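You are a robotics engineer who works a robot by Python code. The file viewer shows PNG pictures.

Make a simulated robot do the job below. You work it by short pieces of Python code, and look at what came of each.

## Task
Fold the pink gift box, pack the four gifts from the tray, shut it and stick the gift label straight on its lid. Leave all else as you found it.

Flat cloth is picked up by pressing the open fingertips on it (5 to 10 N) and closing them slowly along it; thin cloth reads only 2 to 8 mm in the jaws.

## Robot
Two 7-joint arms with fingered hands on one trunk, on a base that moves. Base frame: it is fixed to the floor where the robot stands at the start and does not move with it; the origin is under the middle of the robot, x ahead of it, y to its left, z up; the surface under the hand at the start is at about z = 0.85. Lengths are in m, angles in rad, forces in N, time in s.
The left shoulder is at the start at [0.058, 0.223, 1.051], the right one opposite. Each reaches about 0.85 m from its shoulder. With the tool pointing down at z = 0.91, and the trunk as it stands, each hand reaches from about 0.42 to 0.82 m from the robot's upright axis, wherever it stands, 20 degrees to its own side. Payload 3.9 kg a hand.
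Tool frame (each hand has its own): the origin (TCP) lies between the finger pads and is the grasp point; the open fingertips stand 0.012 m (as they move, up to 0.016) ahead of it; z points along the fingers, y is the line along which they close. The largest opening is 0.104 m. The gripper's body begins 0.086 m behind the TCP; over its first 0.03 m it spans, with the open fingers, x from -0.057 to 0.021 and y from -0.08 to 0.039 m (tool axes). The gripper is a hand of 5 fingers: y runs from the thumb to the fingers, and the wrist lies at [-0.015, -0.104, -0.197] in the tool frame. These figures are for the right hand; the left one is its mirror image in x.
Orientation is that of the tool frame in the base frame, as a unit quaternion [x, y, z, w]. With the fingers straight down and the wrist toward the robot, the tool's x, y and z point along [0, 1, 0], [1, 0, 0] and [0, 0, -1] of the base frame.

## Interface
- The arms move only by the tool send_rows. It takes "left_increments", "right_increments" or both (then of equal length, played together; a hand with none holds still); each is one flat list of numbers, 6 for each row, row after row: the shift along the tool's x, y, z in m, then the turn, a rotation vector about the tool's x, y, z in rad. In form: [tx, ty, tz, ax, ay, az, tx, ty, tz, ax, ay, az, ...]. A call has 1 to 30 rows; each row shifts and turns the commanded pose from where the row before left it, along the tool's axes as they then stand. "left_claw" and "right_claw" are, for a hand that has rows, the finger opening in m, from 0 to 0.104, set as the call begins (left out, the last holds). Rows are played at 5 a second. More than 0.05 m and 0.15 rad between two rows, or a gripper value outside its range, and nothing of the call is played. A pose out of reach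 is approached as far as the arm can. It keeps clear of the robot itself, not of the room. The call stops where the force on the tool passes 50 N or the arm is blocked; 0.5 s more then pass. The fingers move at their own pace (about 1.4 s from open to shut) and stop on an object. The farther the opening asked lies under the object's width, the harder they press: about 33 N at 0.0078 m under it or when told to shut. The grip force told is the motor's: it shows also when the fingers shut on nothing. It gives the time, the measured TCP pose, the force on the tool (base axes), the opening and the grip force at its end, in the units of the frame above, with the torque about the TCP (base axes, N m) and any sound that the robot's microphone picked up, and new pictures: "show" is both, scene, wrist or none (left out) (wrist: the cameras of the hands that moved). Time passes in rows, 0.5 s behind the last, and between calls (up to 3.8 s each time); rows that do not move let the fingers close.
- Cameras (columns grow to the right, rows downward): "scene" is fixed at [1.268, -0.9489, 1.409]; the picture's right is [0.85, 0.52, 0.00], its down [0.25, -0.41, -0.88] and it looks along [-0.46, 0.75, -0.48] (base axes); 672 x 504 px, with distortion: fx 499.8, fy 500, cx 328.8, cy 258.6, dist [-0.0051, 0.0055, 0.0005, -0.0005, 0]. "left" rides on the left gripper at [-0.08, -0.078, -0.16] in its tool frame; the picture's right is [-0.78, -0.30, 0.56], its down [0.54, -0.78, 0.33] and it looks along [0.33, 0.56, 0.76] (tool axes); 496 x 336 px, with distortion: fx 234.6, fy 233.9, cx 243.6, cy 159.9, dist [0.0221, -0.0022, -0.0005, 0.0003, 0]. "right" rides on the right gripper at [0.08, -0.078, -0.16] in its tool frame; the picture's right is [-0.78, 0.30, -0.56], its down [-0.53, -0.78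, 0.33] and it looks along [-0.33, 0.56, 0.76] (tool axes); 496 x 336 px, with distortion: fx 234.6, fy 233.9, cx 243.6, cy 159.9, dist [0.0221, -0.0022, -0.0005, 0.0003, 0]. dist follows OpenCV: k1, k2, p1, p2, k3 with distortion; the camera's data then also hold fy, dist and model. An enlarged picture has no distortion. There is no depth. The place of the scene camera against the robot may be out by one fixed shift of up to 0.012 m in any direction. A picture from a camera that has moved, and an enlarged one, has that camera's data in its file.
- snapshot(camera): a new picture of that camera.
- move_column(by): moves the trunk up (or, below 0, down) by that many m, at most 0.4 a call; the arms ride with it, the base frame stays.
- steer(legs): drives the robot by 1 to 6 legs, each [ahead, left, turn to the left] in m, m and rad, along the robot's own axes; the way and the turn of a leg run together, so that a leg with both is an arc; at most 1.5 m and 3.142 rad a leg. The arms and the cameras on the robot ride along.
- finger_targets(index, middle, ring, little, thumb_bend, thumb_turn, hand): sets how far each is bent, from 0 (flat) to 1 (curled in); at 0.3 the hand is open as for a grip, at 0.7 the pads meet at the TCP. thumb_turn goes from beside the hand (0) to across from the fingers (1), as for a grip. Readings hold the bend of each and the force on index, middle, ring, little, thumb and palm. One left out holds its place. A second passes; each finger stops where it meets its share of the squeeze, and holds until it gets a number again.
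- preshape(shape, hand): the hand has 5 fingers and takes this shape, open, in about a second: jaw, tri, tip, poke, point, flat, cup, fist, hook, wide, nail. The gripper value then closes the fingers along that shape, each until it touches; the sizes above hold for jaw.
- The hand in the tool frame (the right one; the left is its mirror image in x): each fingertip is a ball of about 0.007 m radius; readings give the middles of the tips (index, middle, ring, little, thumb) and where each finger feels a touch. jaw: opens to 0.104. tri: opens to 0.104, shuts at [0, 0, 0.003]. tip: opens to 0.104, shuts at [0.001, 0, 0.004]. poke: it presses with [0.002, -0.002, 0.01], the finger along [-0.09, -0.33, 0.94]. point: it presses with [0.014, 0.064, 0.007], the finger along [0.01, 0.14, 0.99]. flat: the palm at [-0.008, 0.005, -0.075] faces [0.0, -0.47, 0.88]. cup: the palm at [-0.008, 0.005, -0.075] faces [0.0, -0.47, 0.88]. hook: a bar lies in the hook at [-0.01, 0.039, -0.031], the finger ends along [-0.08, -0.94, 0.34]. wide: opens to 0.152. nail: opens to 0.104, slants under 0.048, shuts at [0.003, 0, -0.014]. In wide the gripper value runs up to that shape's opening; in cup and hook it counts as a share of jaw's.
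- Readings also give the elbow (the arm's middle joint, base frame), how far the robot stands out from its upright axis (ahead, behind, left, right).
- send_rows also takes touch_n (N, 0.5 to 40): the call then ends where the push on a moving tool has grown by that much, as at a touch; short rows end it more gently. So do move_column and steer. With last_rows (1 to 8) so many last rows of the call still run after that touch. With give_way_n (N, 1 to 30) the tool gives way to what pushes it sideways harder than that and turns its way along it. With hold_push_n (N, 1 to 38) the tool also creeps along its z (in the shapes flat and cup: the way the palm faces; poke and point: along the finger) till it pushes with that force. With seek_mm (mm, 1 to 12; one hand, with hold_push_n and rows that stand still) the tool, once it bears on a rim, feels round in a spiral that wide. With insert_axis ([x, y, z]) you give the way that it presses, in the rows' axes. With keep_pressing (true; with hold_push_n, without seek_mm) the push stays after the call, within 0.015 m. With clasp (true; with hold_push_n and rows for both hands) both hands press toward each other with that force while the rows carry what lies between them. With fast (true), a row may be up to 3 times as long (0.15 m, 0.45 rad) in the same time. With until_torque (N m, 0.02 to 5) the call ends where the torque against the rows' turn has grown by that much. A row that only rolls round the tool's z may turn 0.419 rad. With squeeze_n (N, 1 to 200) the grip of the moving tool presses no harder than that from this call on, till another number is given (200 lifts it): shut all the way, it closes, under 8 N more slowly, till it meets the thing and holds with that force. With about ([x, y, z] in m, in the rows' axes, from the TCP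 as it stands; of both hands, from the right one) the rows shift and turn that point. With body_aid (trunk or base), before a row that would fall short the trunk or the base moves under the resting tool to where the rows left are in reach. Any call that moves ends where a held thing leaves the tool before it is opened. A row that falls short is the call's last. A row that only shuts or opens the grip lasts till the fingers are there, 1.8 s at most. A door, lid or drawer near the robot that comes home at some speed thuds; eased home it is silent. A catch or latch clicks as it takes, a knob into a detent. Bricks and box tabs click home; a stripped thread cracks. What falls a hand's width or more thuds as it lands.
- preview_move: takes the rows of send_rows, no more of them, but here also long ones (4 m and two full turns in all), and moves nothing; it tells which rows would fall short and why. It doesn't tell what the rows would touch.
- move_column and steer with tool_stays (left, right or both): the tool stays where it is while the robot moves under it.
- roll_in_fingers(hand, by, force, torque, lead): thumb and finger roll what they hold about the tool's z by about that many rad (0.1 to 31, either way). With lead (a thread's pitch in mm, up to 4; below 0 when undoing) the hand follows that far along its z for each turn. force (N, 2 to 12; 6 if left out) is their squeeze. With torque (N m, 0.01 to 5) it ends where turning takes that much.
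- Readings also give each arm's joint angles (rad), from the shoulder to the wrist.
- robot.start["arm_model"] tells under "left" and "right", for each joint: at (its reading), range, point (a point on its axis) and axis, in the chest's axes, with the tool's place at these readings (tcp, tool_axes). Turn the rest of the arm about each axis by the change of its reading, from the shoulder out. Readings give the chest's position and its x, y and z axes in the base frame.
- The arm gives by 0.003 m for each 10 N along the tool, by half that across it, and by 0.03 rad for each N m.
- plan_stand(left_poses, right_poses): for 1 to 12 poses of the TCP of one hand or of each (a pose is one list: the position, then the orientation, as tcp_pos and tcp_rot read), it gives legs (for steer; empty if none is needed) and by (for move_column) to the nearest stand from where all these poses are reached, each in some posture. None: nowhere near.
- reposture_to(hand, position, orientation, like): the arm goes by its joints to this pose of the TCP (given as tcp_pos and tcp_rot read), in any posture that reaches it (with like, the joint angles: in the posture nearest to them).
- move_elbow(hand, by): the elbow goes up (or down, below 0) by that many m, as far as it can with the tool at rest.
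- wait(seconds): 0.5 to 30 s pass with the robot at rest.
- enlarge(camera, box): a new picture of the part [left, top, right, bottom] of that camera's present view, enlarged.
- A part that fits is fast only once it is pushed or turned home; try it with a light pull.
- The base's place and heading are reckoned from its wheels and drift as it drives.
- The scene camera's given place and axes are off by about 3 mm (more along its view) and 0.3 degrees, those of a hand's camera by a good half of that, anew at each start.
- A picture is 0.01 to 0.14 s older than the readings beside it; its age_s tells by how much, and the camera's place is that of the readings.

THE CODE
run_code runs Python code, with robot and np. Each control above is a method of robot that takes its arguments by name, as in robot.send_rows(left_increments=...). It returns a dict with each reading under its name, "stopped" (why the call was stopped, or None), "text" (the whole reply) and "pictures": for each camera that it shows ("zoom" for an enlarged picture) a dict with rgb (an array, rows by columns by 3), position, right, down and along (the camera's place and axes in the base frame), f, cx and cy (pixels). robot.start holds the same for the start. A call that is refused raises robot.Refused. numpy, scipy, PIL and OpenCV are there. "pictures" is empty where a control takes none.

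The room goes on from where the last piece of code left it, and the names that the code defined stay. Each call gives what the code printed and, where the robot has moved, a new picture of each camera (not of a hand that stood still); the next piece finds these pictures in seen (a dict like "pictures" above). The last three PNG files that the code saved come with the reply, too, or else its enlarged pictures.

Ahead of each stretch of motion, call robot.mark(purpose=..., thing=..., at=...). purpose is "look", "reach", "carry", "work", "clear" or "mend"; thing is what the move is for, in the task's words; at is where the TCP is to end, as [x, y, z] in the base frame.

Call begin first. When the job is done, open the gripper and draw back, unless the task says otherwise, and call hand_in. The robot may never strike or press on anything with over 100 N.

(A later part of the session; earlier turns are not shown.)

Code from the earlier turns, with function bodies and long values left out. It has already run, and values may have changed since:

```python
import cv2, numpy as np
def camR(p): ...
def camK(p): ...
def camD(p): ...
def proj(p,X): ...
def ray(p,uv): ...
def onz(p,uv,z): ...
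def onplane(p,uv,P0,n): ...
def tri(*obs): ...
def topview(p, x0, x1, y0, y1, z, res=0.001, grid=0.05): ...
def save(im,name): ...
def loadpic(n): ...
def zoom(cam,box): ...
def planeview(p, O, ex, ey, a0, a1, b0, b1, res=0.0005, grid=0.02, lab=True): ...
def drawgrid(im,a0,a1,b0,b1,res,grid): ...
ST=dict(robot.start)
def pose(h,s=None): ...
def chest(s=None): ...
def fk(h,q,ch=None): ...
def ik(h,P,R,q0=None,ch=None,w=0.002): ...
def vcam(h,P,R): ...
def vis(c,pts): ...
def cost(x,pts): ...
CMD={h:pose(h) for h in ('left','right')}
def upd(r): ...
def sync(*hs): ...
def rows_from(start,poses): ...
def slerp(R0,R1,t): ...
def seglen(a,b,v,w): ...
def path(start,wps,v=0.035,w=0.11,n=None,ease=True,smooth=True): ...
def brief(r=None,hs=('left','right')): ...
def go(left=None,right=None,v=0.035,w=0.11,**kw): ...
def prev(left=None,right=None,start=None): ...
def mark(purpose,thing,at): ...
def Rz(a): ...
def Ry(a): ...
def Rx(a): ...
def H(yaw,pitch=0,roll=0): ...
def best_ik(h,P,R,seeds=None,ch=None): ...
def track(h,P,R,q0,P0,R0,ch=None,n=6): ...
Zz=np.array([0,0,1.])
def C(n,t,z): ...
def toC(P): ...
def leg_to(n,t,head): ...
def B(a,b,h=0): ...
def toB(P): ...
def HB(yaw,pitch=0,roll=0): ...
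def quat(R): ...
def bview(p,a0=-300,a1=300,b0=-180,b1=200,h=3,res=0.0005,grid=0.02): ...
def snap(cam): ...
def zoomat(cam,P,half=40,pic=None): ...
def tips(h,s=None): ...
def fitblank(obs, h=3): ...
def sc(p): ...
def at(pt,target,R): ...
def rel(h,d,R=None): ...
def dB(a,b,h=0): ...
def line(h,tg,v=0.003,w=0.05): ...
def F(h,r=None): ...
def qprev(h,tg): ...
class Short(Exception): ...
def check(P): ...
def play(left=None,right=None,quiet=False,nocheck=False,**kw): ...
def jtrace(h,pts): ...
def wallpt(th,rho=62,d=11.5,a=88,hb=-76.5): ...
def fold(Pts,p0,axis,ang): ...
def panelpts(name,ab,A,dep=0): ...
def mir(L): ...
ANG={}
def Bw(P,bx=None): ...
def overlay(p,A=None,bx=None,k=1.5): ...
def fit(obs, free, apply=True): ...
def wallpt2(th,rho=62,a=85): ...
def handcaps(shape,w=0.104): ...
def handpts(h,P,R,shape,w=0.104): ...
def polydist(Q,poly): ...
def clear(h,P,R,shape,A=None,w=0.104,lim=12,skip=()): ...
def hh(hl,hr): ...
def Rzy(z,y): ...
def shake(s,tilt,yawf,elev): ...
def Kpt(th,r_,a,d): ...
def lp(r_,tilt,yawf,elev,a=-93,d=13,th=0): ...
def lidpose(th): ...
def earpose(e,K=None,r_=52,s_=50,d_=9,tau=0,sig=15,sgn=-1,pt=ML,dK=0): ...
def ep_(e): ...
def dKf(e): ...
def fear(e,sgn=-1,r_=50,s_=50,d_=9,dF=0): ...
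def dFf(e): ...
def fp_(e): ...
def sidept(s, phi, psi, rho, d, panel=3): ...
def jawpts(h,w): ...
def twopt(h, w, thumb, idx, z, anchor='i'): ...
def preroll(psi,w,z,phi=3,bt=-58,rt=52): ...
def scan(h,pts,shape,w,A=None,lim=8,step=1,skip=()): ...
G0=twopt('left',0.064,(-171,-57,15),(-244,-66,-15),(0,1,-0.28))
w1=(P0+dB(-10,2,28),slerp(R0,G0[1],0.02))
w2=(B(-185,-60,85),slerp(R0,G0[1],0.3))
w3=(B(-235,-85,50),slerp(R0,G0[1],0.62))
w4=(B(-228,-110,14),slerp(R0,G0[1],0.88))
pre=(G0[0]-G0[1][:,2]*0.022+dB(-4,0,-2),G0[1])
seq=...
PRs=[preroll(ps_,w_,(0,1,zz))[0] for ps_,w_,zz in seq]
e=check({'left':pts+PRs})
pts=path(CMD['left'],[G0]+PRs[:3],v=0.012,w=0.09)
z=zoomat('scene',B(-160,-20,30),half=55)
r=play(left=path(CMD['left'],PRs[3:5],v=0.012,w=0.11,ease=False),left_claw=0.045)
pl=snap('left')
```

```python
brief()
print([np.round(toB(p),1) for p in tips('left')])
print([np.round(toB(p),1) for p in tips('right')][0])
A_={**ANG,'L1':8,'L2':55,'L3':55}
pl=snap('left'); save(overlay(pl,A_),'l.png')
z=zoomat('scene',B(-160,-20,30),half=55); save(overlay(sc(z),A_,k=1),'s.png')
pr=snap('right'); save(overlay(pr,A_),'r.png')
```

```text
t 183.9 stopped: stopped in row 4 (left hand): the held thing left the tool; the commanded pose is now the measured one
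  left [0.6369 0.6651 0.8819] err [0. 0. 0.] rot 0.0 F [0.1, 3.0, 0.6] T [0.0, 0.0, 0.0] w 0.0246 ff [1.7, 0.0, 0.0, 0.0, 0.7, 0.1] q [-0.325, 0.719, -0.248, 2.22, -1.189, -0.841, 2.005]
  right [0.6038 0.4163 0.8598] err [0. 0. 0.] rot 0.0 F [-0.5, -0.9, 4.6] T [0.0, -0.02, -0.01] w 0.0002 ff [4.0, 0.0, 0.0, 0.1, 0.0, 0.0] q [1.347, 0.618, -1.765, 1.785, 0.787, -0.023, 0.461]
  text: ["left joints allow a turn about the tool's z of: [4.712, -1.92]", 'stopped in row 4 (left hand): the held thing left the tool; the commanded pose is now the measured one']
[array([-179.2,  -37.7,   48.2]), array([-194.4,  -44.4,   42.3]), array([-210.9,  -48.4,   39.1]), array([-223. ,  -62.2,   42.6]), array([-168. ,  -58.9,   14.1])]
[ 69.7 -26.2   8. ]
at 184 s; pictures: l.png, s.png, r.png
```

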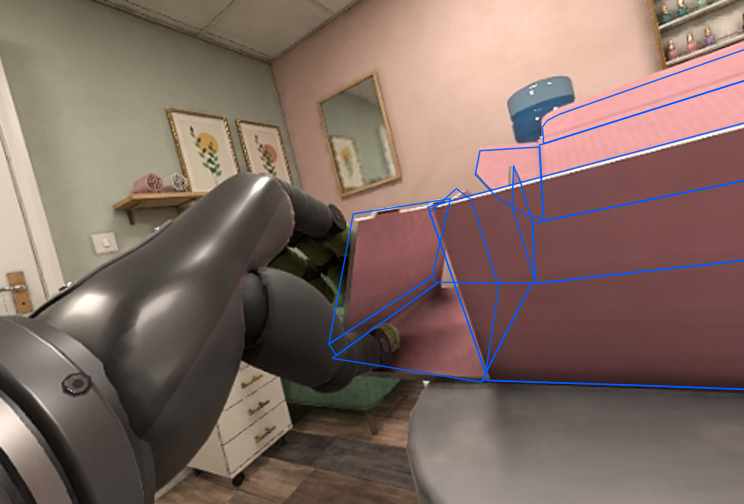

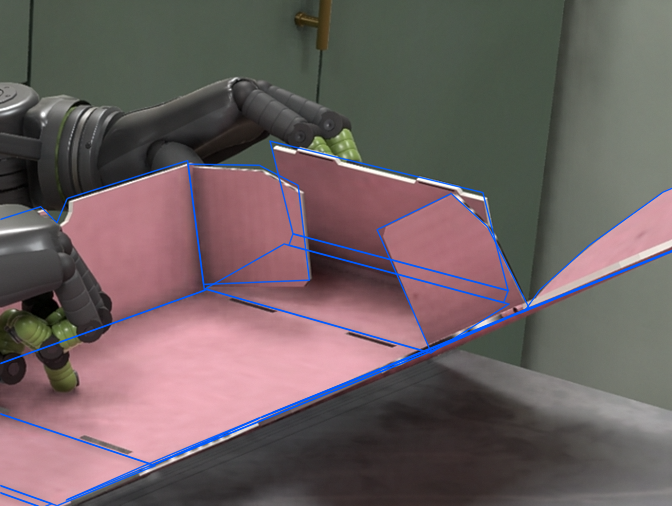

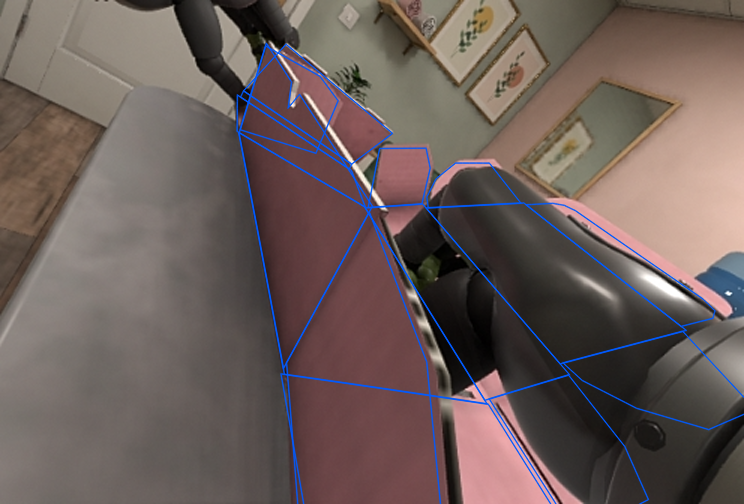

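```python
PRe=preroll(153,0.026,(0,1,-0.65))[0]
mark('work','left inner wall of the gift box',PRe[0])
L_=path(CMD['left'],[PRe],n=7)
Rr=path(CMD['right'],[rel('right',(0,0,-0.014))],n=4)
print(np.abs(np.array(rows_from(CMD['left'],L_)).reshape(-1,6)).max(0))
try:
    r=play(left=L_,right=Rr)
except Short as e: print(e)
print([np.round(toB(p),1) for p in tips('left')])
A_={**ANG,'L1':3,'L2':76,'L3':76}
pl=snap('left'); save(overlay(pl,A_),'l.png')
z=zoomat('scene',B(-160,-20,30),half=55); save(overlay(sc(z),A_,k=1),'s.png')
```

```text
[0.0025 0.0007 0.0001 0.0072 0.0083 0.1393]
t 186.0 stopped: None
  left [0.6326 0.6519 0.8849] err [-1.7  0.1  1.2] rot 0.012 F [0.4, -0.6, 4.1] T [-0.27, -0.12, 0.28] w 0.0275 ff [7.1, 0.1, 0.0, 0.0, 26.3, 0.0] q [-0.391, 1.119, -0.222, 2.173, -1.454, -0.565, 2.005]
  right [0.6022 0.4138 0.8571] err [-1.6 -2.5 11.3] rot 0.016 F [-2.5, -4.5, 21.9] T [0.07, -0.03, 0.0] w 0.0002 ff [21.6, 0.0, 0.0, 0.0, 0.0, 0.1] q [1.325, 0.618, -1.759, 1.77, 0.777, 0.0, 0.452]
  text: ["left joints allow a turn about the tool's z of: [4.014, -2.618]", "right joints allow a turn about the tool's z of: [1.92, -4.887]"]
[array([-150.8,  -41.5,   48.2]), array([-166.5,  -40.3,   52.5]), array([-181.7,  -37.4,   60. ]), array([-193.4,  -45.9,   71.8]), array([-166.5,  -61.3,   16.2])]
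at 186 s; pictures: scene, left, l.png, s.png
```

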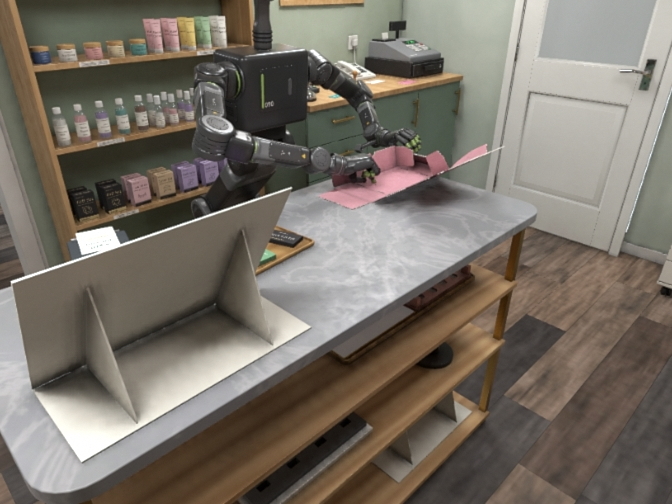

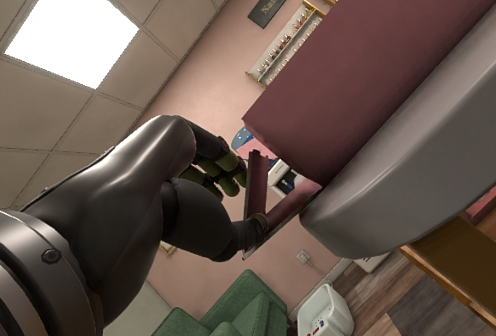

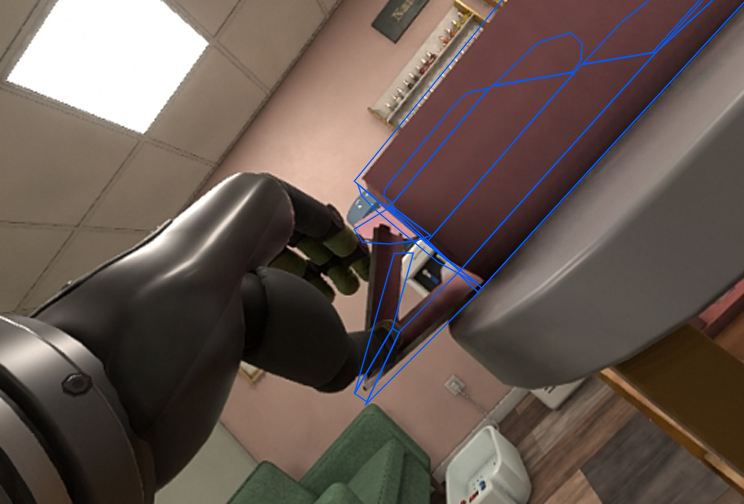

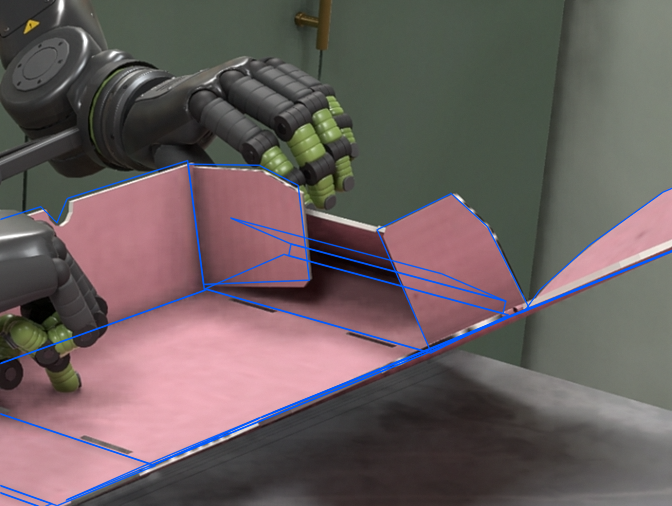

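```python
def thumbpose(h,w,p,R): return at(jawpts(h,w)[1],B(*p),R)
Rc=CMD['left'][1]
print('z',[round(float(Rc[:,2]@v),2) for v in (dB(1000,0),dB(0,1000),Zz)],'y',[round(float(Rc[:,1]@v),2) for v in (dB(1000,0),dB(0,1000),Zz)])
Ra=Rzy((0.12,1,-0.38),(0.1,0.3,1))
tp=[(-166,-63,16),(-166,-69,17),(-167,-78,17),(-169,-88,15),(-173,-95,7),(-178,-96,-6),(-181,-90,-16),(-182,-76,-19),(-182,-62,-17)]
ws=[min(0.104,0.026+0.0148*(i+1)) for i in range(len(tp))]
W1=[thumbpose('left',w_,p,slerp(Rc,Ra,min(1,(i+1)/6))) for i,(p,w_) in enumerate(zip(tp,ws))]
def raisepose(phi,b=-60):
    s=np.clip(phi/95,0,1); R=slerp(Ra,Rzy((0.6,0.75,-0.55),(0.45,0.2,1)),s)
    q=sidept(-1,phi,0,63,np.interp(phi,[0,40,90],[17,13,11]),1)
    return thumbpose('left',0.104,(q[0],b,q[1]),R)
phis=[6,14,24,35,46,57,68,78,87,93,97]
W2=[raisepose(f) for f in phis]
ANG.update(L1=0,L2=36,L3=36)
scan('left',W1+W2,'jaw',lambda i:(ws+[0.104]*20)[i],A=lambda i:{'L1':([0]*9+phis)[i]})
print(check({'left':W1+W2}))
rr=np.array(rows_from(CMD['left'],W1+W2)).reshape(-1,6); print(np.linalg.norm(rr[:,:3],axis=1).max(),np.linalg.norm(rr[:,3:],axis=1).max())
```

```text
z [0.02, 0.86, -0.51] y [0.35, 0.47, 0.81]
0 [-157.  -55.   43.] [-0.38  1.1  -0.23  2.18 -1.46 -0.58  2.03  0.01] L1/t2:7
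1 [-157.  -59.   50.] [-0.4   1.1  -0.22  2.19 -1.5  -0.62  2.09  0.01] L1/t2:8
2 [-157.  -65.   58.] [-0.43  1.12 -0.22  2.2  -1.54 -0.67  2.16  0.01] L1/t2:8
3 [-160.  -72.   62.] [-0.45  1.14 -0.23  2.21 -1.58 -0.74  2.23  0.01] 
4 [-165.  -75.   61.] [-0.45  1.16 -0.27  2.18 -1.63 -0.82  2.32  0.01] L1/t2:7
5 [-172.  -76.   50.] [-0.4   1.16 -0.36  2.12 -1.69 -0.9   2.41  0.01] L1/t2:8
6 [-175.  -70.   40.] [-0.34  1.17 -0.43  2.08 -1.7  -0.92  2.44  0.01] 
7 [-176.  -56.   37.] [-0.25  1.16 -0.48  2.04 -1.68 -0.9   2.44  0.01] 
8 [-176.  -42.   39.] [-0.18  1.15 -0.52  2.02 -1.66 -0.87  2.44  0.01] L1/t1:1 L1/t2:3 L2/t1:7
9 [-175.  -40.   49.] [-0.16  1.21 -0.54  2.03 -1.65 -0.87  2.47  0.02] L1/t1:-3 L1/t2:-1 L2/t1:3 L2/t2:5
10 [-174.  -40.   59.] [-0.13  1.28 -0.56  2.04 -1.66 -0.86  2.53  0.02] L1/t1:-3 L1/t2:-1 L2/t1:2 L2/t2:3 L3/t1:8
11 [-170.  -40.   71.] [-0.08  1.36 -0.6   2.06 -1.67 -0.84  2.59  0.03] L1/t1:-3 L1/t2:-1 L2/t1:1 L2/t2:2 L3/t1:6
12 [-164.  -41.   83.] [-0.02  1.42 -0.65  2.07 -1.71 -0.81  2.67  0.04] L1/t1:-2 L1/t2:0 L2/t1:0 L2/t2:2 L3/t1:5
13 [-155.  -41.   94.] [ 0.07  1.47 -0.71  2.08 -1.76 -0.77  2.75  0.06] L1/t1:-1 L1/t2:0 L2/t1:1 L2/t2:3 L3/t1:6
14 [-144.  -42.  103.] [ 0.18  1.5  -0.79  2.09 -1.82 -0.72  2.83  0.09] L1/t2:0 L1/t1:2 L2/t1:3 L2/t2:4
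15 [-131.  -43.  110.] [ 0.35  1.51 -0.91  2.09 -1.91 -0.67  2.93  0.13] L1/t2:-1 L1/t1:5 L2/t2:5 L2/t1:5
16 [-119.  -44.  115.] [ 0.74  1.51 -1.28  2.09 -1.97 -0.63  3.    0.39] L1/t2:-1 L1/t1:7 L2/t2:5 L2/t1:7
17 [-107.  -45.  117.] [ 1.72  1.48 -2.28  2.09 -1.95 -0.67  3.    1.58] eFL/t2:2 L1/t2:-2 L2/t2:5
18 [-99. -45. 118.] [ 1.99  1.43 -2.57  2.09 -1.93 -0.7   3.    2.32] eFL/t2:-5 eFL/t1:7 L1/t2:-2 L2/t2:5
19 [-94. -46. 118.] [ 1.99  1.41 -2.57  2.09 -1.93 -0.7   3.    2.35] eFL/t2:-9 eFL/t1:3 L1/t2:-2 L2/t2:5
None
0.014398831167841368 0.0752500659202369
at 186 s; pictures: scene
```

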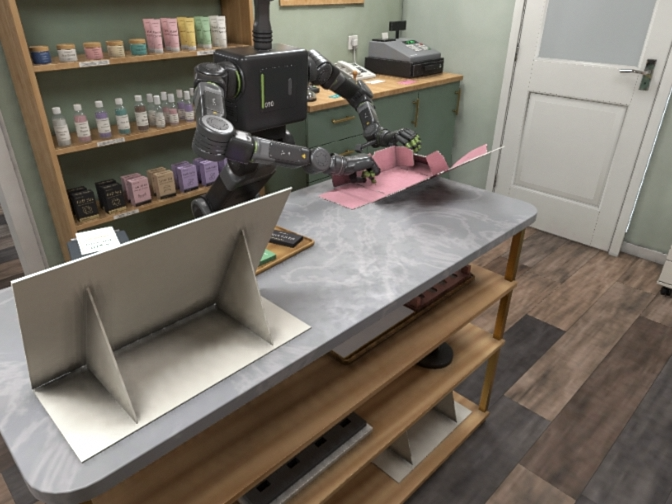

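```python
def raisepose(phi,Rend,b=-60):
    s=np.clip(phi/95,0,1); R=slerp(Ra,Rend,s)
    q=sidept(-1,phi,0,61,np.interp(phi,[0,40,90],[17,13,11]),1)
    return thumbpose('left',0.104,(q[0],b,q[1]),R)
for Rend in (HB(-20,55),HB(-45,50),HB(-60,45),HB(-90,40)):
    W2=[raisepose(f,Rend) for f in phis]
    back=[thumbpose('left',0.104,(-190,-20,45),HB(-90,55)),thumbpose('left',0.08,(-130,-5,60),HB(-90,30)),thumbpose('left',0.03,(-130,-5,45),HB(-90,5))]
    allp=W1+W2+path(W2[-1],back,n=12)
    J=jtrace('left',allp)
    print(); print(J[[12,15,19,22,25,28,31]].round(2)); print(check({'left':allp}))
    for i in (0,2,4,6,8,9): print(phis[i],clear('left',*W2[i],'jaw',{'L1':phis[i]},0.104,lim=8))
```

```text
[[-0.2   1.32 -0.42  2.15 -1.44 -0.77  2.4   0.01]
 [-0.21  1.34 -0.27  2.25 -1.19 -0.58  2.23  0.02]
 [-0.06  1.28 -0.33  2.3  -0.86 -0.47  1.93  0.03]
 [-0.09  0.97  0.11  1.9  -0.71  0.59  1.75  0.01]
 [ 0.55  0.89 -0.28  1.26 -0.63  1.46  1.64  0.02]
 [ 0.98  0.92 -0.8   1.36 -0.84  1.38  1.78  0.  ]
 [ 1.2   0.95 -1.09  1.47 -1.16  1.35  1.98  0.  ]]
None
6 L1/t1:-3 L1/t2:-1 L2/t1:5 L2/t2:6
24 L1/t1:-4 L1/t2:-2 L2/t1:2 L2/t2:3 L3/m2:7 L3/t1:8
46 L1/t1:-4 L1/t2:-2 L2/t1:0 L2/t2:1 L3/t1:5
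68 L1/t1:-1 L1/t2:0 L2/t1:1 L2/t2:2 L3/t1:7
87 eFL/t2:2 eFL/t1:8 L1/t2:-1 L1/t1:3 L2/t1:4 L2/t2:4
93 eFL/t2:-4 eFL/t1:1 L1/t2:-1 L1/t1:4 L2/t1:5 L2/t2:5

[[-0.07  1.43 -0.56  2.09 -1.63 -0.72  2.67  0.05]
 [ 0.52  1.52 -1.01  2.11 -1.8  -0.48  3.    0.75]
 [ 2.09  1.4  -2.57  2.14 -1.69 -0.44  3.    7.34]
 [ 1.97  1.37 -2.57  2.03 -1.89 -0.64  3.   43.12]
 [ 1.73  1.14 -2.57  1.67 -2.23 -1.19  3.   67.89]
 [ 2.19  1.05 -2.57  2.08 -1.82 -0.05  3.   53.61]
 [ 1.63  0.99 -1.74  1.47 -0.84  1.12  1.83  0.  ]]
None
6 L1/t1:-3 L1/t2:-1 L2/t1:4 L2/t2:6
24 L1/t1:-4 L1/t2:-2 L2/t1:0 L2/t2:2 L3/t1:6 L3/r2:6
46 L1/t1:-3 L1/t2:0 L2/t1:-1 L2/t2:1 L3/t1:4 L3/i2:6 L3/m2:7
68 L1/t2:-1 L1/t1:4 L2/t1:4 L2/t2:4
87 eFL/t2:2 L1/t2:-2 L2/t2:6
93 eFL/t2:-5 eFL/t1:7 L1/t2:-2 L2/t2:6

[[ 0.09  1.48 -0.7   2.06 -1.76 -0.67  2.84  0.1 ]
 [ 2.05  1.46 -2.57  2.11 -1.81 -0.5   3.   11.98]
 [ 2.12  1.34 -2.57  2.16 -1.74 -0.33  3.   23.92]
 [ 1.92  1.3  -2.57  1.98 -1.99 -0.72  3.   56.89]
 [ 1.86  1.18 -2.57  1.86 -2.15 -0.83  3.   67.85]
 [ 1.6   1.02 -1.73  1.41 -0.49  1.14  1.6   0.05]
 [ 1.61  0.99 -1.7   1.47 -0.86  1.13  1.84  0.  ]]
None
6 L1/t1:-3 L1/t2:-1 L2/t1:4 L2/t2:5
24 L1/t1:-5 L1/t2:-2 L2/t1:-1 L2/t2:1 L3/t1:4 L3/r2:6
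46 L1/t1:-2 L1/t2:0 L2/t1:0 L2/t2:1 L3/m2:3 L3/t1:3 L3/t2:8
68 L1/t2:-1 L1/t1:5 L2/t2:5 L2/t1:5
87 eFL/t2:2 L1/t2:-2 L2/t2:6
93 eFL/t2:-5 L1/t2:-2 L2/t2:6

[[ 1.88  1.45 -2.57  1.99 -1.9  -0.78  3.    4.2 ]
 [ 2.    1.37 -2.57  2.09 -1.98 -0.53  3.   37.88]
 [ 2.09  1.21 -2.57  2.19 -1.94 -0.31  3.   62.65]
 [ 1.73  1.14 -2.57  1.67 -2.24 -1.2   3.   68.03]
 [ 2.05  1.15 -2.57  2.02 -1.96 -0.39  3.   62.37]
 [ 1.63  1.01 -1.77  1.42 -0.54  1.12  1.63  0.04]
 [ 1.61  0.99 -1.7   1.47 -0.86  1.13  1.84  0.  ]]
None
6 L1/t1:-3 L1/t2:-1 L2/t1:4 L2/t2:5
24 L1/t1:-5 L1/t2:-1 L2/t1:-2 L2/t2:0 L3/t1:3 L3/t2:8
46 L1/t2:0 L1/t1:1 L2/t1:1 L2/t2:3 L3/t1:4 L3/r2:7
68 L1/t2:-1 L2/t2:5
87 eFL/t2:1 L1/t2:-2 L2/t2:6
93 eFL/t2:-5 L1/t2:-2 L2/t2:6
at 186 s; pictures: scene
```

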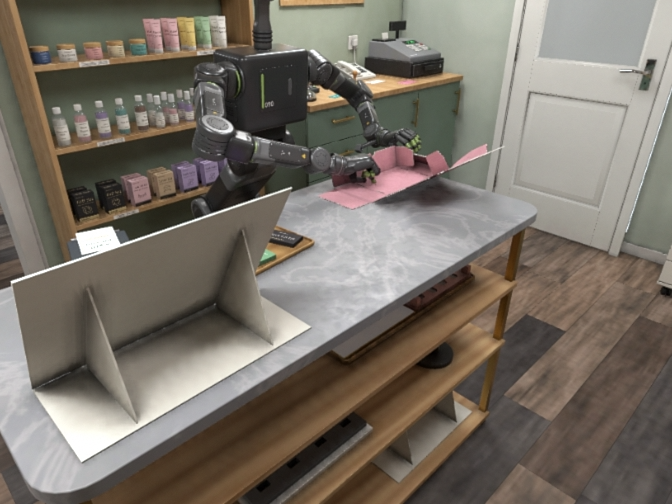

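```python
mark('reach','left side wall of the gift box',W1[-1][0])
try: r=play(left=W1,left_claw=0.104)
except Short as e: print(e)
brief(hs=['right'])
print([np.round(toB(p),1) for p in tips('left')])
pl=snap('left'); save(overlay(pl),'l.png')
z=zoomat('scene',B(-160,-20,30),half=55); save(overlay(sc(z),k=1),'s.png')
```

```text
t 188.2 stopped: None
  left [0.6441 0.6607 0.8897] err [-2.7 -1.6  0.3] rot 0.003 F [-1.4, 0.5, -0.2] T [0.04, 0.01, 0.03] w 0.0981 ff [0.1, 0.0, 0.0, 0.0, 1.2, 0.1] q [-0.325, 1.011, -0.284, 2.033, -1.78, -0.716, 2.473]
  text: ["left joints allow a turn about the tool's z of: [4.363, -3.316]"]
t 188.2 stopped: None
  right [0.6042 0.4148 0.8575] err [ 0.4 -1.5 11.7] rot 0.016 F [-1.4, -3.6, 22.9] T [0.1, -0.05, 0.02] w 0.0002 ff [21.8, 0.0, 0.0, 0.0, 0.1, 0.0] q [1.323, 0.618, -1.758, 1.77, 0.777, -0.002, 0.452]
  text: ["left joints allow a turn about the tool's z of: [4.363, -3.316]"]
[array([-161.6,  -23.7,   91.2]), array([-178.6,  -19.5,   93.8]), array([-195.4,  -19.4,   95.7]), array([-212.6,  -37. ,  102. ]), array([-179.2,  -65. ,  -17.8])]
at 188 s; pictures: scene, left, l.png, s.png
```

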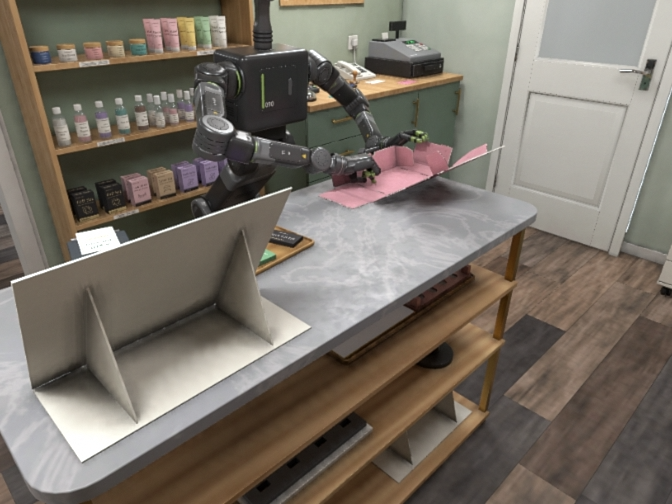

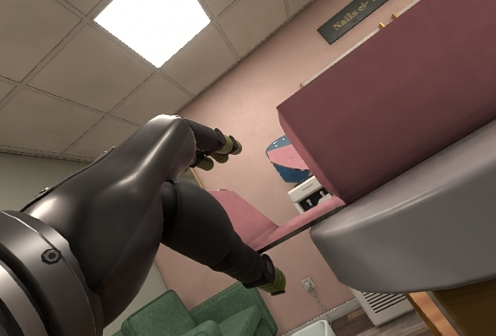

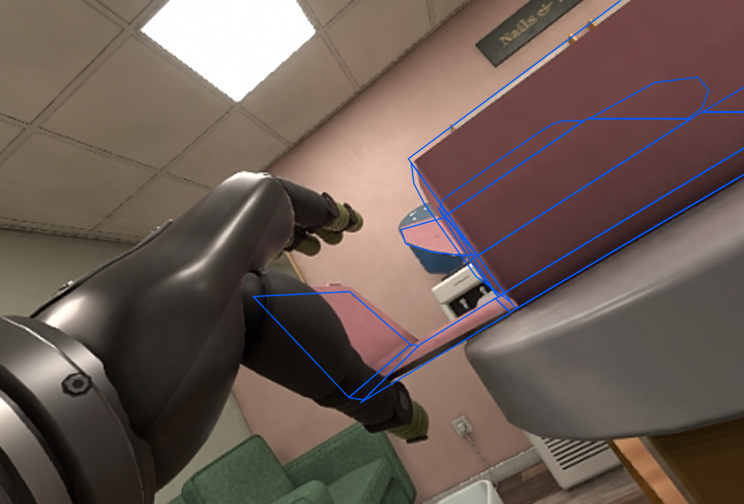

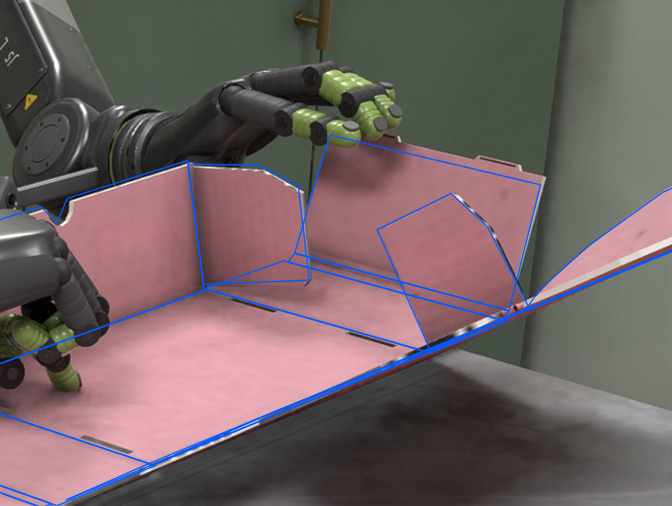

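```python
ANG.update(L2=34,L3=34)
W2=[raisepose(f,HB(-25,55)) for f in (6,14,24,35,46,57,68,78,86,91,94)]
mark('work','left side wall of the gift box',W2[-1][0])
try: r=play(left=W2)
except Short as e: print(e)
brief(hs=['right'])
print([np.round(toB(p),1) for p in tips('left')])
A_={**ANG,'L1':94}
pl=snap('left'); save(overlay(pl,A_),'l.png')
pr=snap('right'); save(overlay(pr,A_),'r.png')
z=zoomat('scene',B(-100,0,50),half=60); save(overlay(sc(z),A_,k=1),'s.png')
```

```text
t 190.8 stopped: None
  left [0.6437 0.5961 0.9633] err [ 0.  -0.2 -1.1] rot 0.008 F [0.8, 2.2, 0.0] T [0.05, -0.08, -0.08] w 0.102 ff [0.0, 0.0, 0.1, 0.0, 2.1, 0.0] q [-0.141, 1.319, -0.239, 2.262, -1.075, -0.363, 2.18]
  text: ["left joints allow a turn about the tool's z of: [0.175, -1.92]"]
t 190.8 stopped: None
  right [0.6047 0.416  0.8575] err [ 0.9 -0.3 11.7] rot 0.016 F [1.5, -2.1, 22.5] T [0.08, -0.02, -0.04] w 0.0002 ff [21.9, 0.1, 0.0, 0.0, 0.1, 0.0] q [1.321, 0.616, -1.754, 1.768, 0.775, -0.002, 0.45]
  text: ["left joints allow a turn about the tool's z of: [0.175, -1.92]"]
[array([-90.4,  -1.1, 158.1]), array([-105.4,    8.3,  159.4]), array([-121.4,   13.7,  160.9]), array([-142.5,    3.8,  171.1]), array([-125.8,  -57.7,   63.2])]
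at 191 s; pictures: scene, left, l.png, r.png, s.png
```

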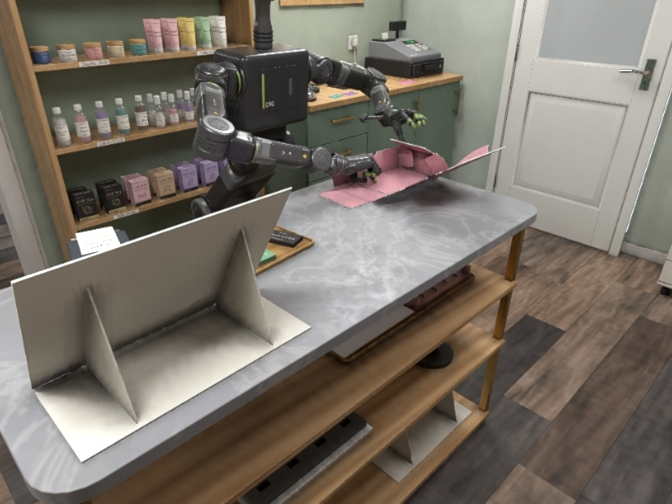

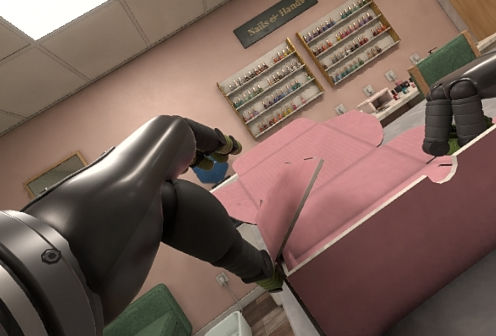

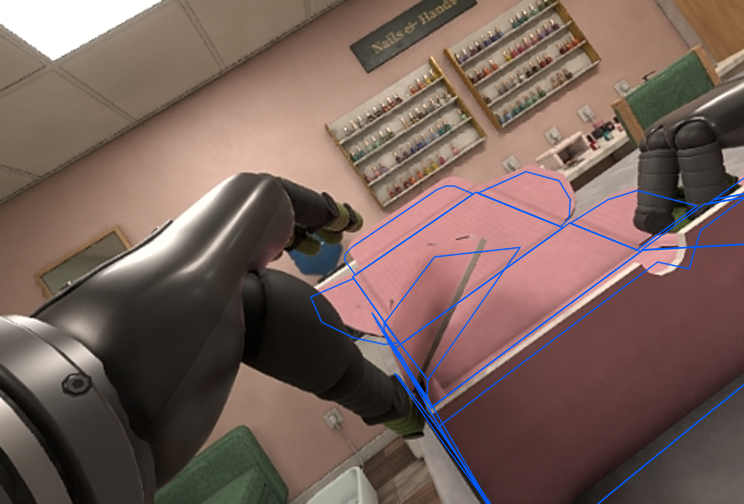

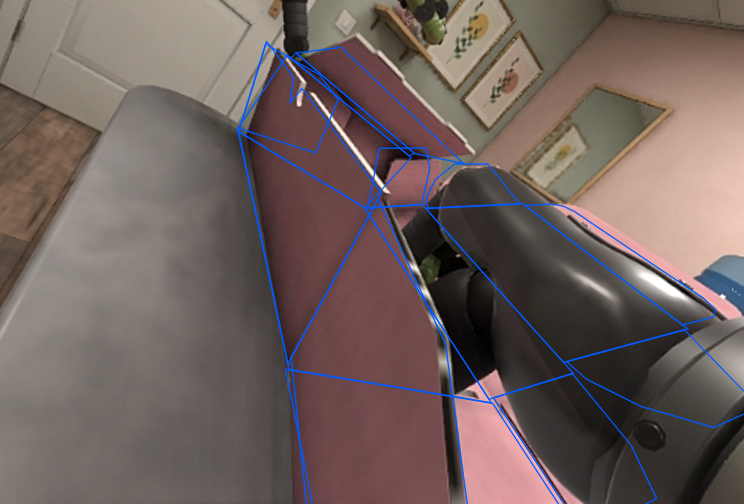

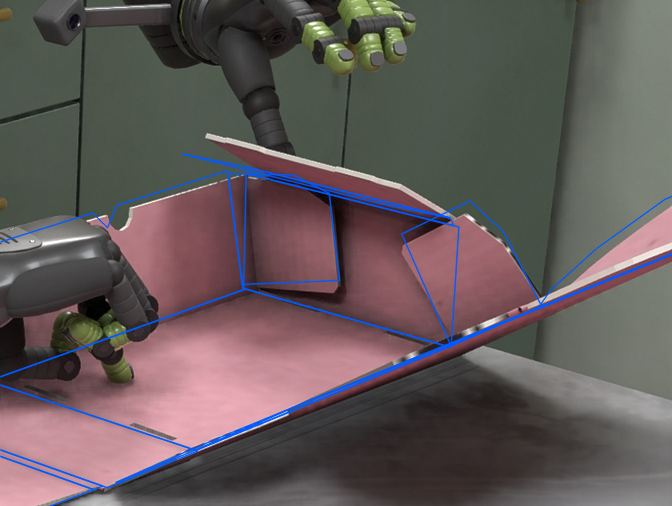

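```python
ANG.update(L1=48,L2=32,L3=32,K=32,F=79,eFL=88)
Rc=CMD['left'][1]; Rf=HB(-65,8)
LW=[thumbpose('left',0.104,(-131,-56,85),slerp(Rc,Rf,0.04)),thumbpose('left',0.104,(-135,-52,115),slerp(Rc,Rf,0.2)),thumbpose('left',0.104,(-134,-48,143),slerp(Rc,Rf,0.42)),thumbpose('left',0.104,(-105,-44,140),slerp(Rc,Rf,0.7))]
LF=(B(-25,-12,16),Rf)
Lp=path(CMD['left'],LW+[(B(-32,-14,80),Rf),LF],v=0.025,w=0.11)
scan('left',Lp,'jaw',0.104,step=1)
print(check({'left':Lp}))
def lidgrip(K,a=120,r_=142,tilt=12,yawf=12,de=0,dn=0):
    return (Kpt(K,r_,a,dn),shake(-1,tilt,yawf,K-90+de))
P0,R0=CMD['right']
RW=[(P0+dB(12,10,45),R0),(B(130,10,105),slerp(R0,lidgrip(32)[1],0.15))]
pre_=lidgrip(32,a=200,yawf=20,de=10)
Rp=path(CMD['right'],RW+[(B(205,130,120),slerp(R0,pre_[1],0.8)),pre_,lidgrip(32,yawf=20,de=10)],v=0.03,w=0.12)
scan('right',Rp,'jaw',0.05,step=1)
print(check({'right':Rp}))
for K in (32,45,60,75,85):
    g=lidgrip(K,yawf=np.interp(K,[32,85],[20,3]),de=np.interp(K,[32,60],[10,5])); print(K,jtrace('right',Rp+[g])[-1].round(2),clear('right',*g,'jaw',{'K':K},0.004,lim=6))
```

```text
0 [-113.  -28.  123.] [-0.12  1.33 -0.22  2.26 -0.97 -0.33  2.11  0.02] eFL/t2:-1 eFL/t1:7 L3/t0:7
1 [-115.  -23.  142.] [-0.05  1.43 -0.22  2.26 -0.81 -0.27  2.06  0.02] L3/t1:-3 L3/t0:1 L3/t2:3
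2 [-112.  -19.  157.] [ 0.3   1.5  -0.48  2.24 -0.39 -0.16  1.74  0.13] L3/t1:-10 L3/t2:-6
3 [-108.  -16.  169.] [ 0.82  1.51 -0.89  2.21  0.89 -0.14  0.51  0.22] L3/t2:-3 L3/t1:0
4 [-102.  -14.  178.] [ 0.89  1.45 -0.85  2.16  1.51 -0.32 -0.08  0.05] L3/t2:4
5 [-92. -13. 177.] [ 0.96  1.38 -0.83  2.12  1.62 -0.5  -0.2   0.  ] 
6 [-76. -12. 172.] [ 1.03  1.28 -0.84  2.08  1.62 -0.66 -0.22  0.  ] 
7 [-61. -12. 164.] [ 1.09  1.19 -0.86  2.03  1.63 -0.8  -0.24  0.  ] 
8 [-51. -13. 149.] [ 1.12  1.13 -0.89  1.99  1.64 -0.89 -0.27  0.  ] 
9 [-42. -14. 124.] [ 1.12  1.07 -0.93  1.95  1.63 -0.96 -0.32  0.  ] 
10 [-35. -14.  96.] [ 1.12  1.01 -0.97  1.9   1.63 -1.01 -0.37  0.  ] 
11 [-31. -14.  71.] [ 1.11  0.97 -1.    1.85  1.62 -1.03 -0.41  0.  ] 
12 [-27. -13.  47.] [ 1.06  0.96 -1.02  1.84  1.59 -0.99 -0.43  0.  ] 
13 [-25. -12.  24.] [ 1.03  0.95 -1.04  1.82  1.56 -0.95 -0.46  0.  ] base/t2:2 table/t2:5
14 [-25. -12.  16.] [ 1.01  0.94 -1.04  1.81  1.56 -0.93 -0.47  0.  ] base/t2:-6 L3/cuff:5 table/t2:-3
None
0 [ 75. -23.   6.] [ 1.35  0.61 -1.79  1.75  0.79  0.01  0.47  0.01] base/t1:-8 base/t2:-7 R1/t1:-9 R1/t2:-7 R1/t0:8 table/t1:-10
1 [ 82. -18.  31.] [ 1.45  0.63 -1.84  1.78  0.81  0.02  0.51  0.01] base/t2:0 R1/t2:5 table/t2:3
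2 [ 92. -11.  56.] [ 1.54  0.65 -1.88  1.81  0.86  0.03  0.59  0.01] 
3 [107.  -3.  81.] [ 1.63  0.69 -1.93  1.82  0.92  0.05  0.71  0.02] 
4 [122.   5. 100.] [ 1.71  0.72 -1.98  1.83  0.94  0.07  0.85  0.02] 
5 [133.  13. 106.] [ 1.73  0.74 -2.    1.82  0.94  0.07  0.97  0.02] 
6 [142.  20. 108.] [ 1.71  0.76 -1.97  1.81  0.95  0.06  1.05  0.01] 
7 [150.  28. 110.] [ 1.69  0.78 -1.94  1.8   0.97  0.04  1.12  0.01] 
8 [158.  35. 112.] [ 1.66  0.8  -1.91  1.79  1.    0.02  1.18  0.01] 
9 [166.  43. 114.] [ 1.63  0.82 -1.87  1.79  1.05 -0.01  1.22  0.01] 
10 [172.  51. 115.] [ 1.59  0.83 -1.81  1.78  1.11 -0.05  1.25  0.01] 
11 [179.  60. 116.] [ 1.53  0.85 -1.74  1.76  1.15 -0.11  1.29  0.  ] 
12 [184.  68. 117.] [ 1.47  0.85 -1.65  1.75  1.15 -0.17  1.35  0.  ] 
13 [190.  77. 118.] [ 1.42  0.85 -1.58  1.74  1.14 -0.22  1.44  0.01] 
14 [194.  86. 119.] [ 1.38  0.85 -1.52  1.72  1.13 -0.28  1.54  0.01] 
15 [198.  96. 119.] [ 1.35  0.83 -1.47  1.7   1.12 -0.33  1.64  0.  ] 
16 [201. 106. 120.] [ 1.33  0.82 -1.42  1.68  1.12 -0.38  1.73  0.  ] 
17 [203. 116. 120.] [ 1.31  0.8  -1.38  1.66  1.12 -0.44  1.82  0.  ] 
18 [205. 127. 120.] [ 1.29  0.78 -1.35  1.63  1.13 -0.49  1.91  0.  ] 
19 [205. 140. 117.] [ 1.28  0.74 -1.31  1.58  1.14 -0.54  1.98  0.  ] 
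20 [205. 157. 104.] [ 1.26  0.69 -1.28  1.5   1.17 -0.58  2.02  0.  ] 
21 [203. 176.  89.] [ 1.24  0.63 -1.25  1.4   1.2  -0.6   2.05  0.  ] 
22 [201. 191.  78.] [ 1.22  0.57 -1.22  1.31  1.23 -0.64  2.09  0.  ] 
23 [195. 200.  77.] [ 1.22  0.53 -1.19  1.26  1.22 -0.68  2.11  0.  ] 
24 [169. 202.  77.] [ 1.21  0.46 -1.16  1.24  1.15 -0.7   2.16  0.01] 
25 [133. 199.  77.] [ 1.18  0.38 -1.11  1.23  1.03 -0.74  2.22  0.01] 
26 [120. 197.  77.] [ 1.14  0.34 -1.05  1.23  0.97 -0.78  2.22  0.01] 
None
32 [ 1.11  0.32 -0.99  1.23  0.94 -0.81  2.2   0.  ] lid/t2:2 dR/i2:-2 dR/l2:-1 dR/i0:-1 dR/i1:-1 dR/t2:-1 dR/m2:2 dR/m1:2 dR/l1:2 dR/r2:4 dR/r1:4 dR/m0:5
45 [ 1.11  0.4  -1.02  1.37  0.91 -0.72  2.1   0.  ] lid/t2:2 lid/i2:6 dR/l2:-3 dR/i2:-2 dR/i1:-1 dR/t2:-1 dR/i0:0 dR/m2:1 dR/m1:2 dR/r2:2 dR/l1:3 dR/r1:3 dR/m0:4
60 [ 1.1   0.5  -1.06  1.51  0.89 -0.59  1.97  0.01] lid/t2:3 lid/i2:4 dR/l2:-4 dR/i2:-2 dR/t2:0 dR/m2:0 dR/i1:1 dR/r2:1 dR/m1:3 dR/i0:3 dR/r1:3 dR/l1:4
75 [ 1.1   0.6  -1.15  1.62  0.87 -0.38  1.84  0.01] lid/i2:3 lid/t2:5 dR/i2:-2 dR/l2:-2 dR/m2:0 dR/r2:1 dR/t2:1 dR/i1:2 dR/m1:4 dR/r1:5
85 [ 1.14  0.66 -1.26  1.67  0.8  -0.2   1.82  0.01] lid/i2:2 lid/t2:6 lid/m2:6 dR/i2:-3 dR/l2:-1 dR/m2:-1 dR/r2:1 dR/t2:1 dR/i1:3 dR/m1:5
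at 191 s; pictures: scene
```

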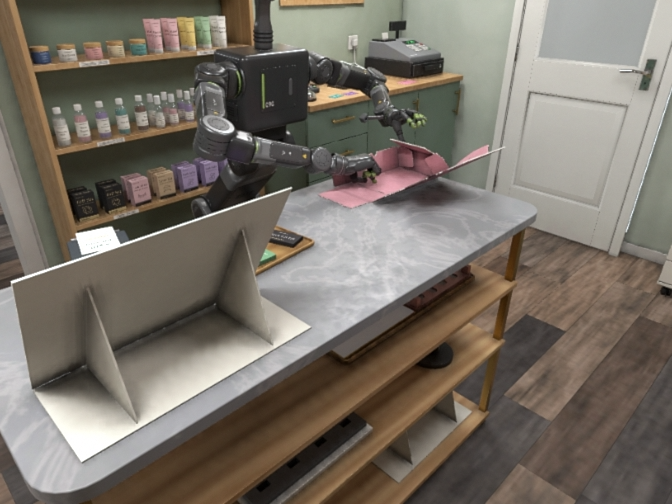

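```python
Rf=HB(-65,2)
LW=[thumbpose('left',0.104,(-131,-56,85),slerp(Rc,Rf,0.04)),thumbpose('left',0.104,(-135,-52,115),slerp(Rc,Rf,0.15)),thumbpose('left',0.104,(-134,-48,145),slerp(Rc,Rf,0.36)),thumbpose('left',0.104,(-100,-44,142),slerp(Rc,Rf,0.66))]
LF=(B(-18,-12,16),Rf)
Lp=path(CMD['left'],LW+[(B(-22,-14,80),Rf),LF],v=0.025,w=0.11)
hop=[(B(-30,-12,110),HB(-70,5)),thumbpose('left',0.104,(-140,-10,148),HB(-85,25)),thumbpose('left',0.104,(-195,-8,100),HB(-90,45)),thumbpose('left',0.104,(-185,-8,35),HB(-90,55)),thumbpose('left',0.104,(-129,-5,60),HB(-90,35)),thumbpose('left',0.03,(-129,-5,45),HB(-90,2))]
hp=path(LF,hop,n=24)
J=jtrace('left',Lp+hp); print(J[::2].round(2))
print(check({'left':Lp+hp}))
```

```text
[[-0.12  1.33 -0.22  2.26 -0.97 -0.33  2.11  0.02]
 [ 0.39  1.51 -0.54  2.25 -0.19 -0.17  1.56  0.17]
 [ 0.87  1.43 -0.79  2.17  1.41 -0.38  0.01  0.03]
 [ 1.03  1.24 -0.81  2.09  1.51 -0.73 -0.11  0.  ]
 [ 1.14  1.08 -0.88  2.    1.54 -0.98 -0.18  0.  ]
 [ 1.17  0.94 -0.99  1.89  1.54 -1.12 -0.27  0.  ]
 [ 1.13  0.89 -1.05  1.83  1.51 -1.1  -0.34  0.  ]
 [ 1.07  0.88 -1.08  1.8   1.47 -1.04 -0.37  0.  ]
 [ 1.14  0.9  -1.04  1.81  1.57 -1.12 -0.39  0.  ]
 [ 1.22  0.92 -0.98  1.79  1.71 -1.2  -0.48  0.  ]
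 [ 1.17  0.95 -0.84  1.69  1.94 -1.26 -0.73  0.  ]
 [ 1.09  0.93 -0.67  1.53  2.11 -1.39 -0.97  0.01]
 [ 0.94  0.9  -0.48  1.36  2.24 -1.54 -1.16  0.01]
 [ 0.85  0.84 -0.37  1.16  2.34 -1.68 -1.34  0.02]
 [ 0.75  0.75 -0.32  1.01  2.37 -1.74 -1.51  0.03]
 [ 0.76  0.76 -0.37  1.26  2.22 -1.57 -1.36  0.01]
 [ 0.84  0.79 -0.49  1.39  2.1  -1.49 -1.23  0.  ]
 [ 0.95  0.84 -0.65  1.45  2.   -1.46 -1.15  0.  ]
 [ 1.06  0.88 -0.83  1.49  1.91 -1.44 -1.1   0.  ]
 [ 1.14  0.91 -0.97  1.5   1.86 -1.42 -1.09  0.  ]]
None
at 191 s; pictures: scene
```

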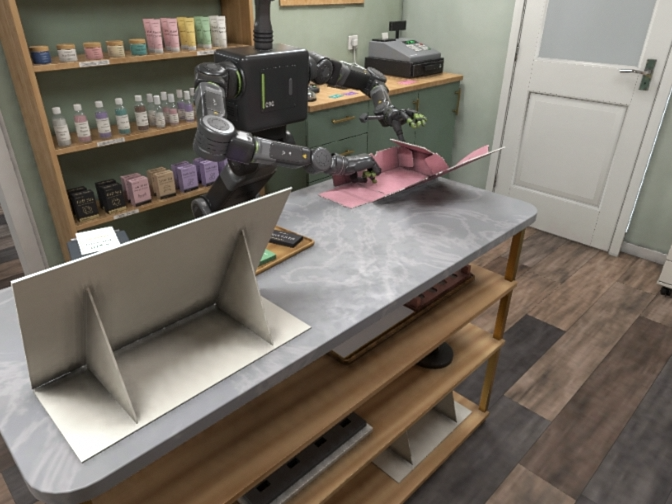

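```python
P0,R0=CMD['right']
Rmid=(B(135,15,105),slerp(R0,lidgrip(32)[1],0.15))
Rp1=[CMD['right']]*5+path(CMD['right'],[(P0+dB(8,10,45),R0),Rmid],n=6)
Lp1=Lp[:8]+path(Lp[7],[(B(-35,-14,125),Rf)],n=3,ease=False)
for l_,r_ in zip(Lp1,Rp1): print(hh((*l_,'jaw',0.104),(*r_,'poke',0)),clear('right',*r_,'poke',lim=6))
mark('clear','left side wall of the gift box',Lp1[-1][0])
r=play(left=Lp1,right=Rp1)
r=upd(robot.preshape(shape='jaw',hand='right'))
pl=snap('left'); save(overlay(pl),'l.png')
pr=snap('right'); save(overlay(pr),'r.png')
z=zoomat('scene',B(0,60,50),half=100); save(overlay(sc(z),k=1),'s.png')
```

```text
(186, 't2', 'i0') base/i2:-7 base/t1:-6 base/t2:-5 base/i1:3 R1/t1:-1 R1/t0:1 R1/t2:4 table/i2:-7
(195, 't2', 'i0') base/i2:-7 base/t1:-6 base/t2:-5 base/i1:3 R1/t1:-1 R1/t0:1 R1/t2:4 table/i2:-7
(201, 'i2', 'palm') base/i2:-7 base/t1:-6 base/t2:-5 base/i1:3 R1/t1:-1 R1/t0:1 R1/t2:4 table/i2:-7
(200, 'i2', 'palm') base/i2:-7 base/t1:-6 base/t2:-5 base/i1:3 R1/t1:-1 R1/t0:1 R1/t2:4 table/i2:-7
(193, 'i2', 'palm') base/i2:-7 base/t1:-6 base/t2:-5 base/i1:3 R1/t1:-1 R1/t0:1 R1/t2:4 table/i2:-7
(168, 'i2', 'palm') base/i2:-2 table/i2:1
(133, 'i2', 'palm') 
(107, 'i2', 'i0') 
(96, 'i2', 'i0') 
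(100, 'i1', 'i0') 
(96, 'i1', 'i1') 
t 196.3 stopped: None
  left [0.6407 0.516  0.9749] err [ 0.1 -2.6 -0.1] rot 0.007 F [-0.4, 0.3, -0.3] T [-0.01, -0.01, -0.03] w 0.1028 ff [0.0, 0.0, 0.0, 0.1, 0.1, 0.0] q [1.084, 0.834, -0.728, 1.855, 1.52, -1.395, -0.302]
  right [0.6316 0.3441 0.9502] err [ 3.6 -2.5 -4.8] rot 0.01 F [0.4, 0.6, 0.0] T [0.0, -0.05, 0.02] w 0.0002 ff [0.1, 0.0, 0.0, 0.1, 0.0, 0.1] q [1.792, 0.714, -2.089, 1.808, 1.068, 0.133, 0.838]
  text: ["left joints allow a turn about the tool's z of: [2.793, -3.491]", "right joints allow a turn about the tool's z of: [0.0, -6.283]"]
at 197 s; pictures: scene, right, left, l.png, r.png, s.png
```

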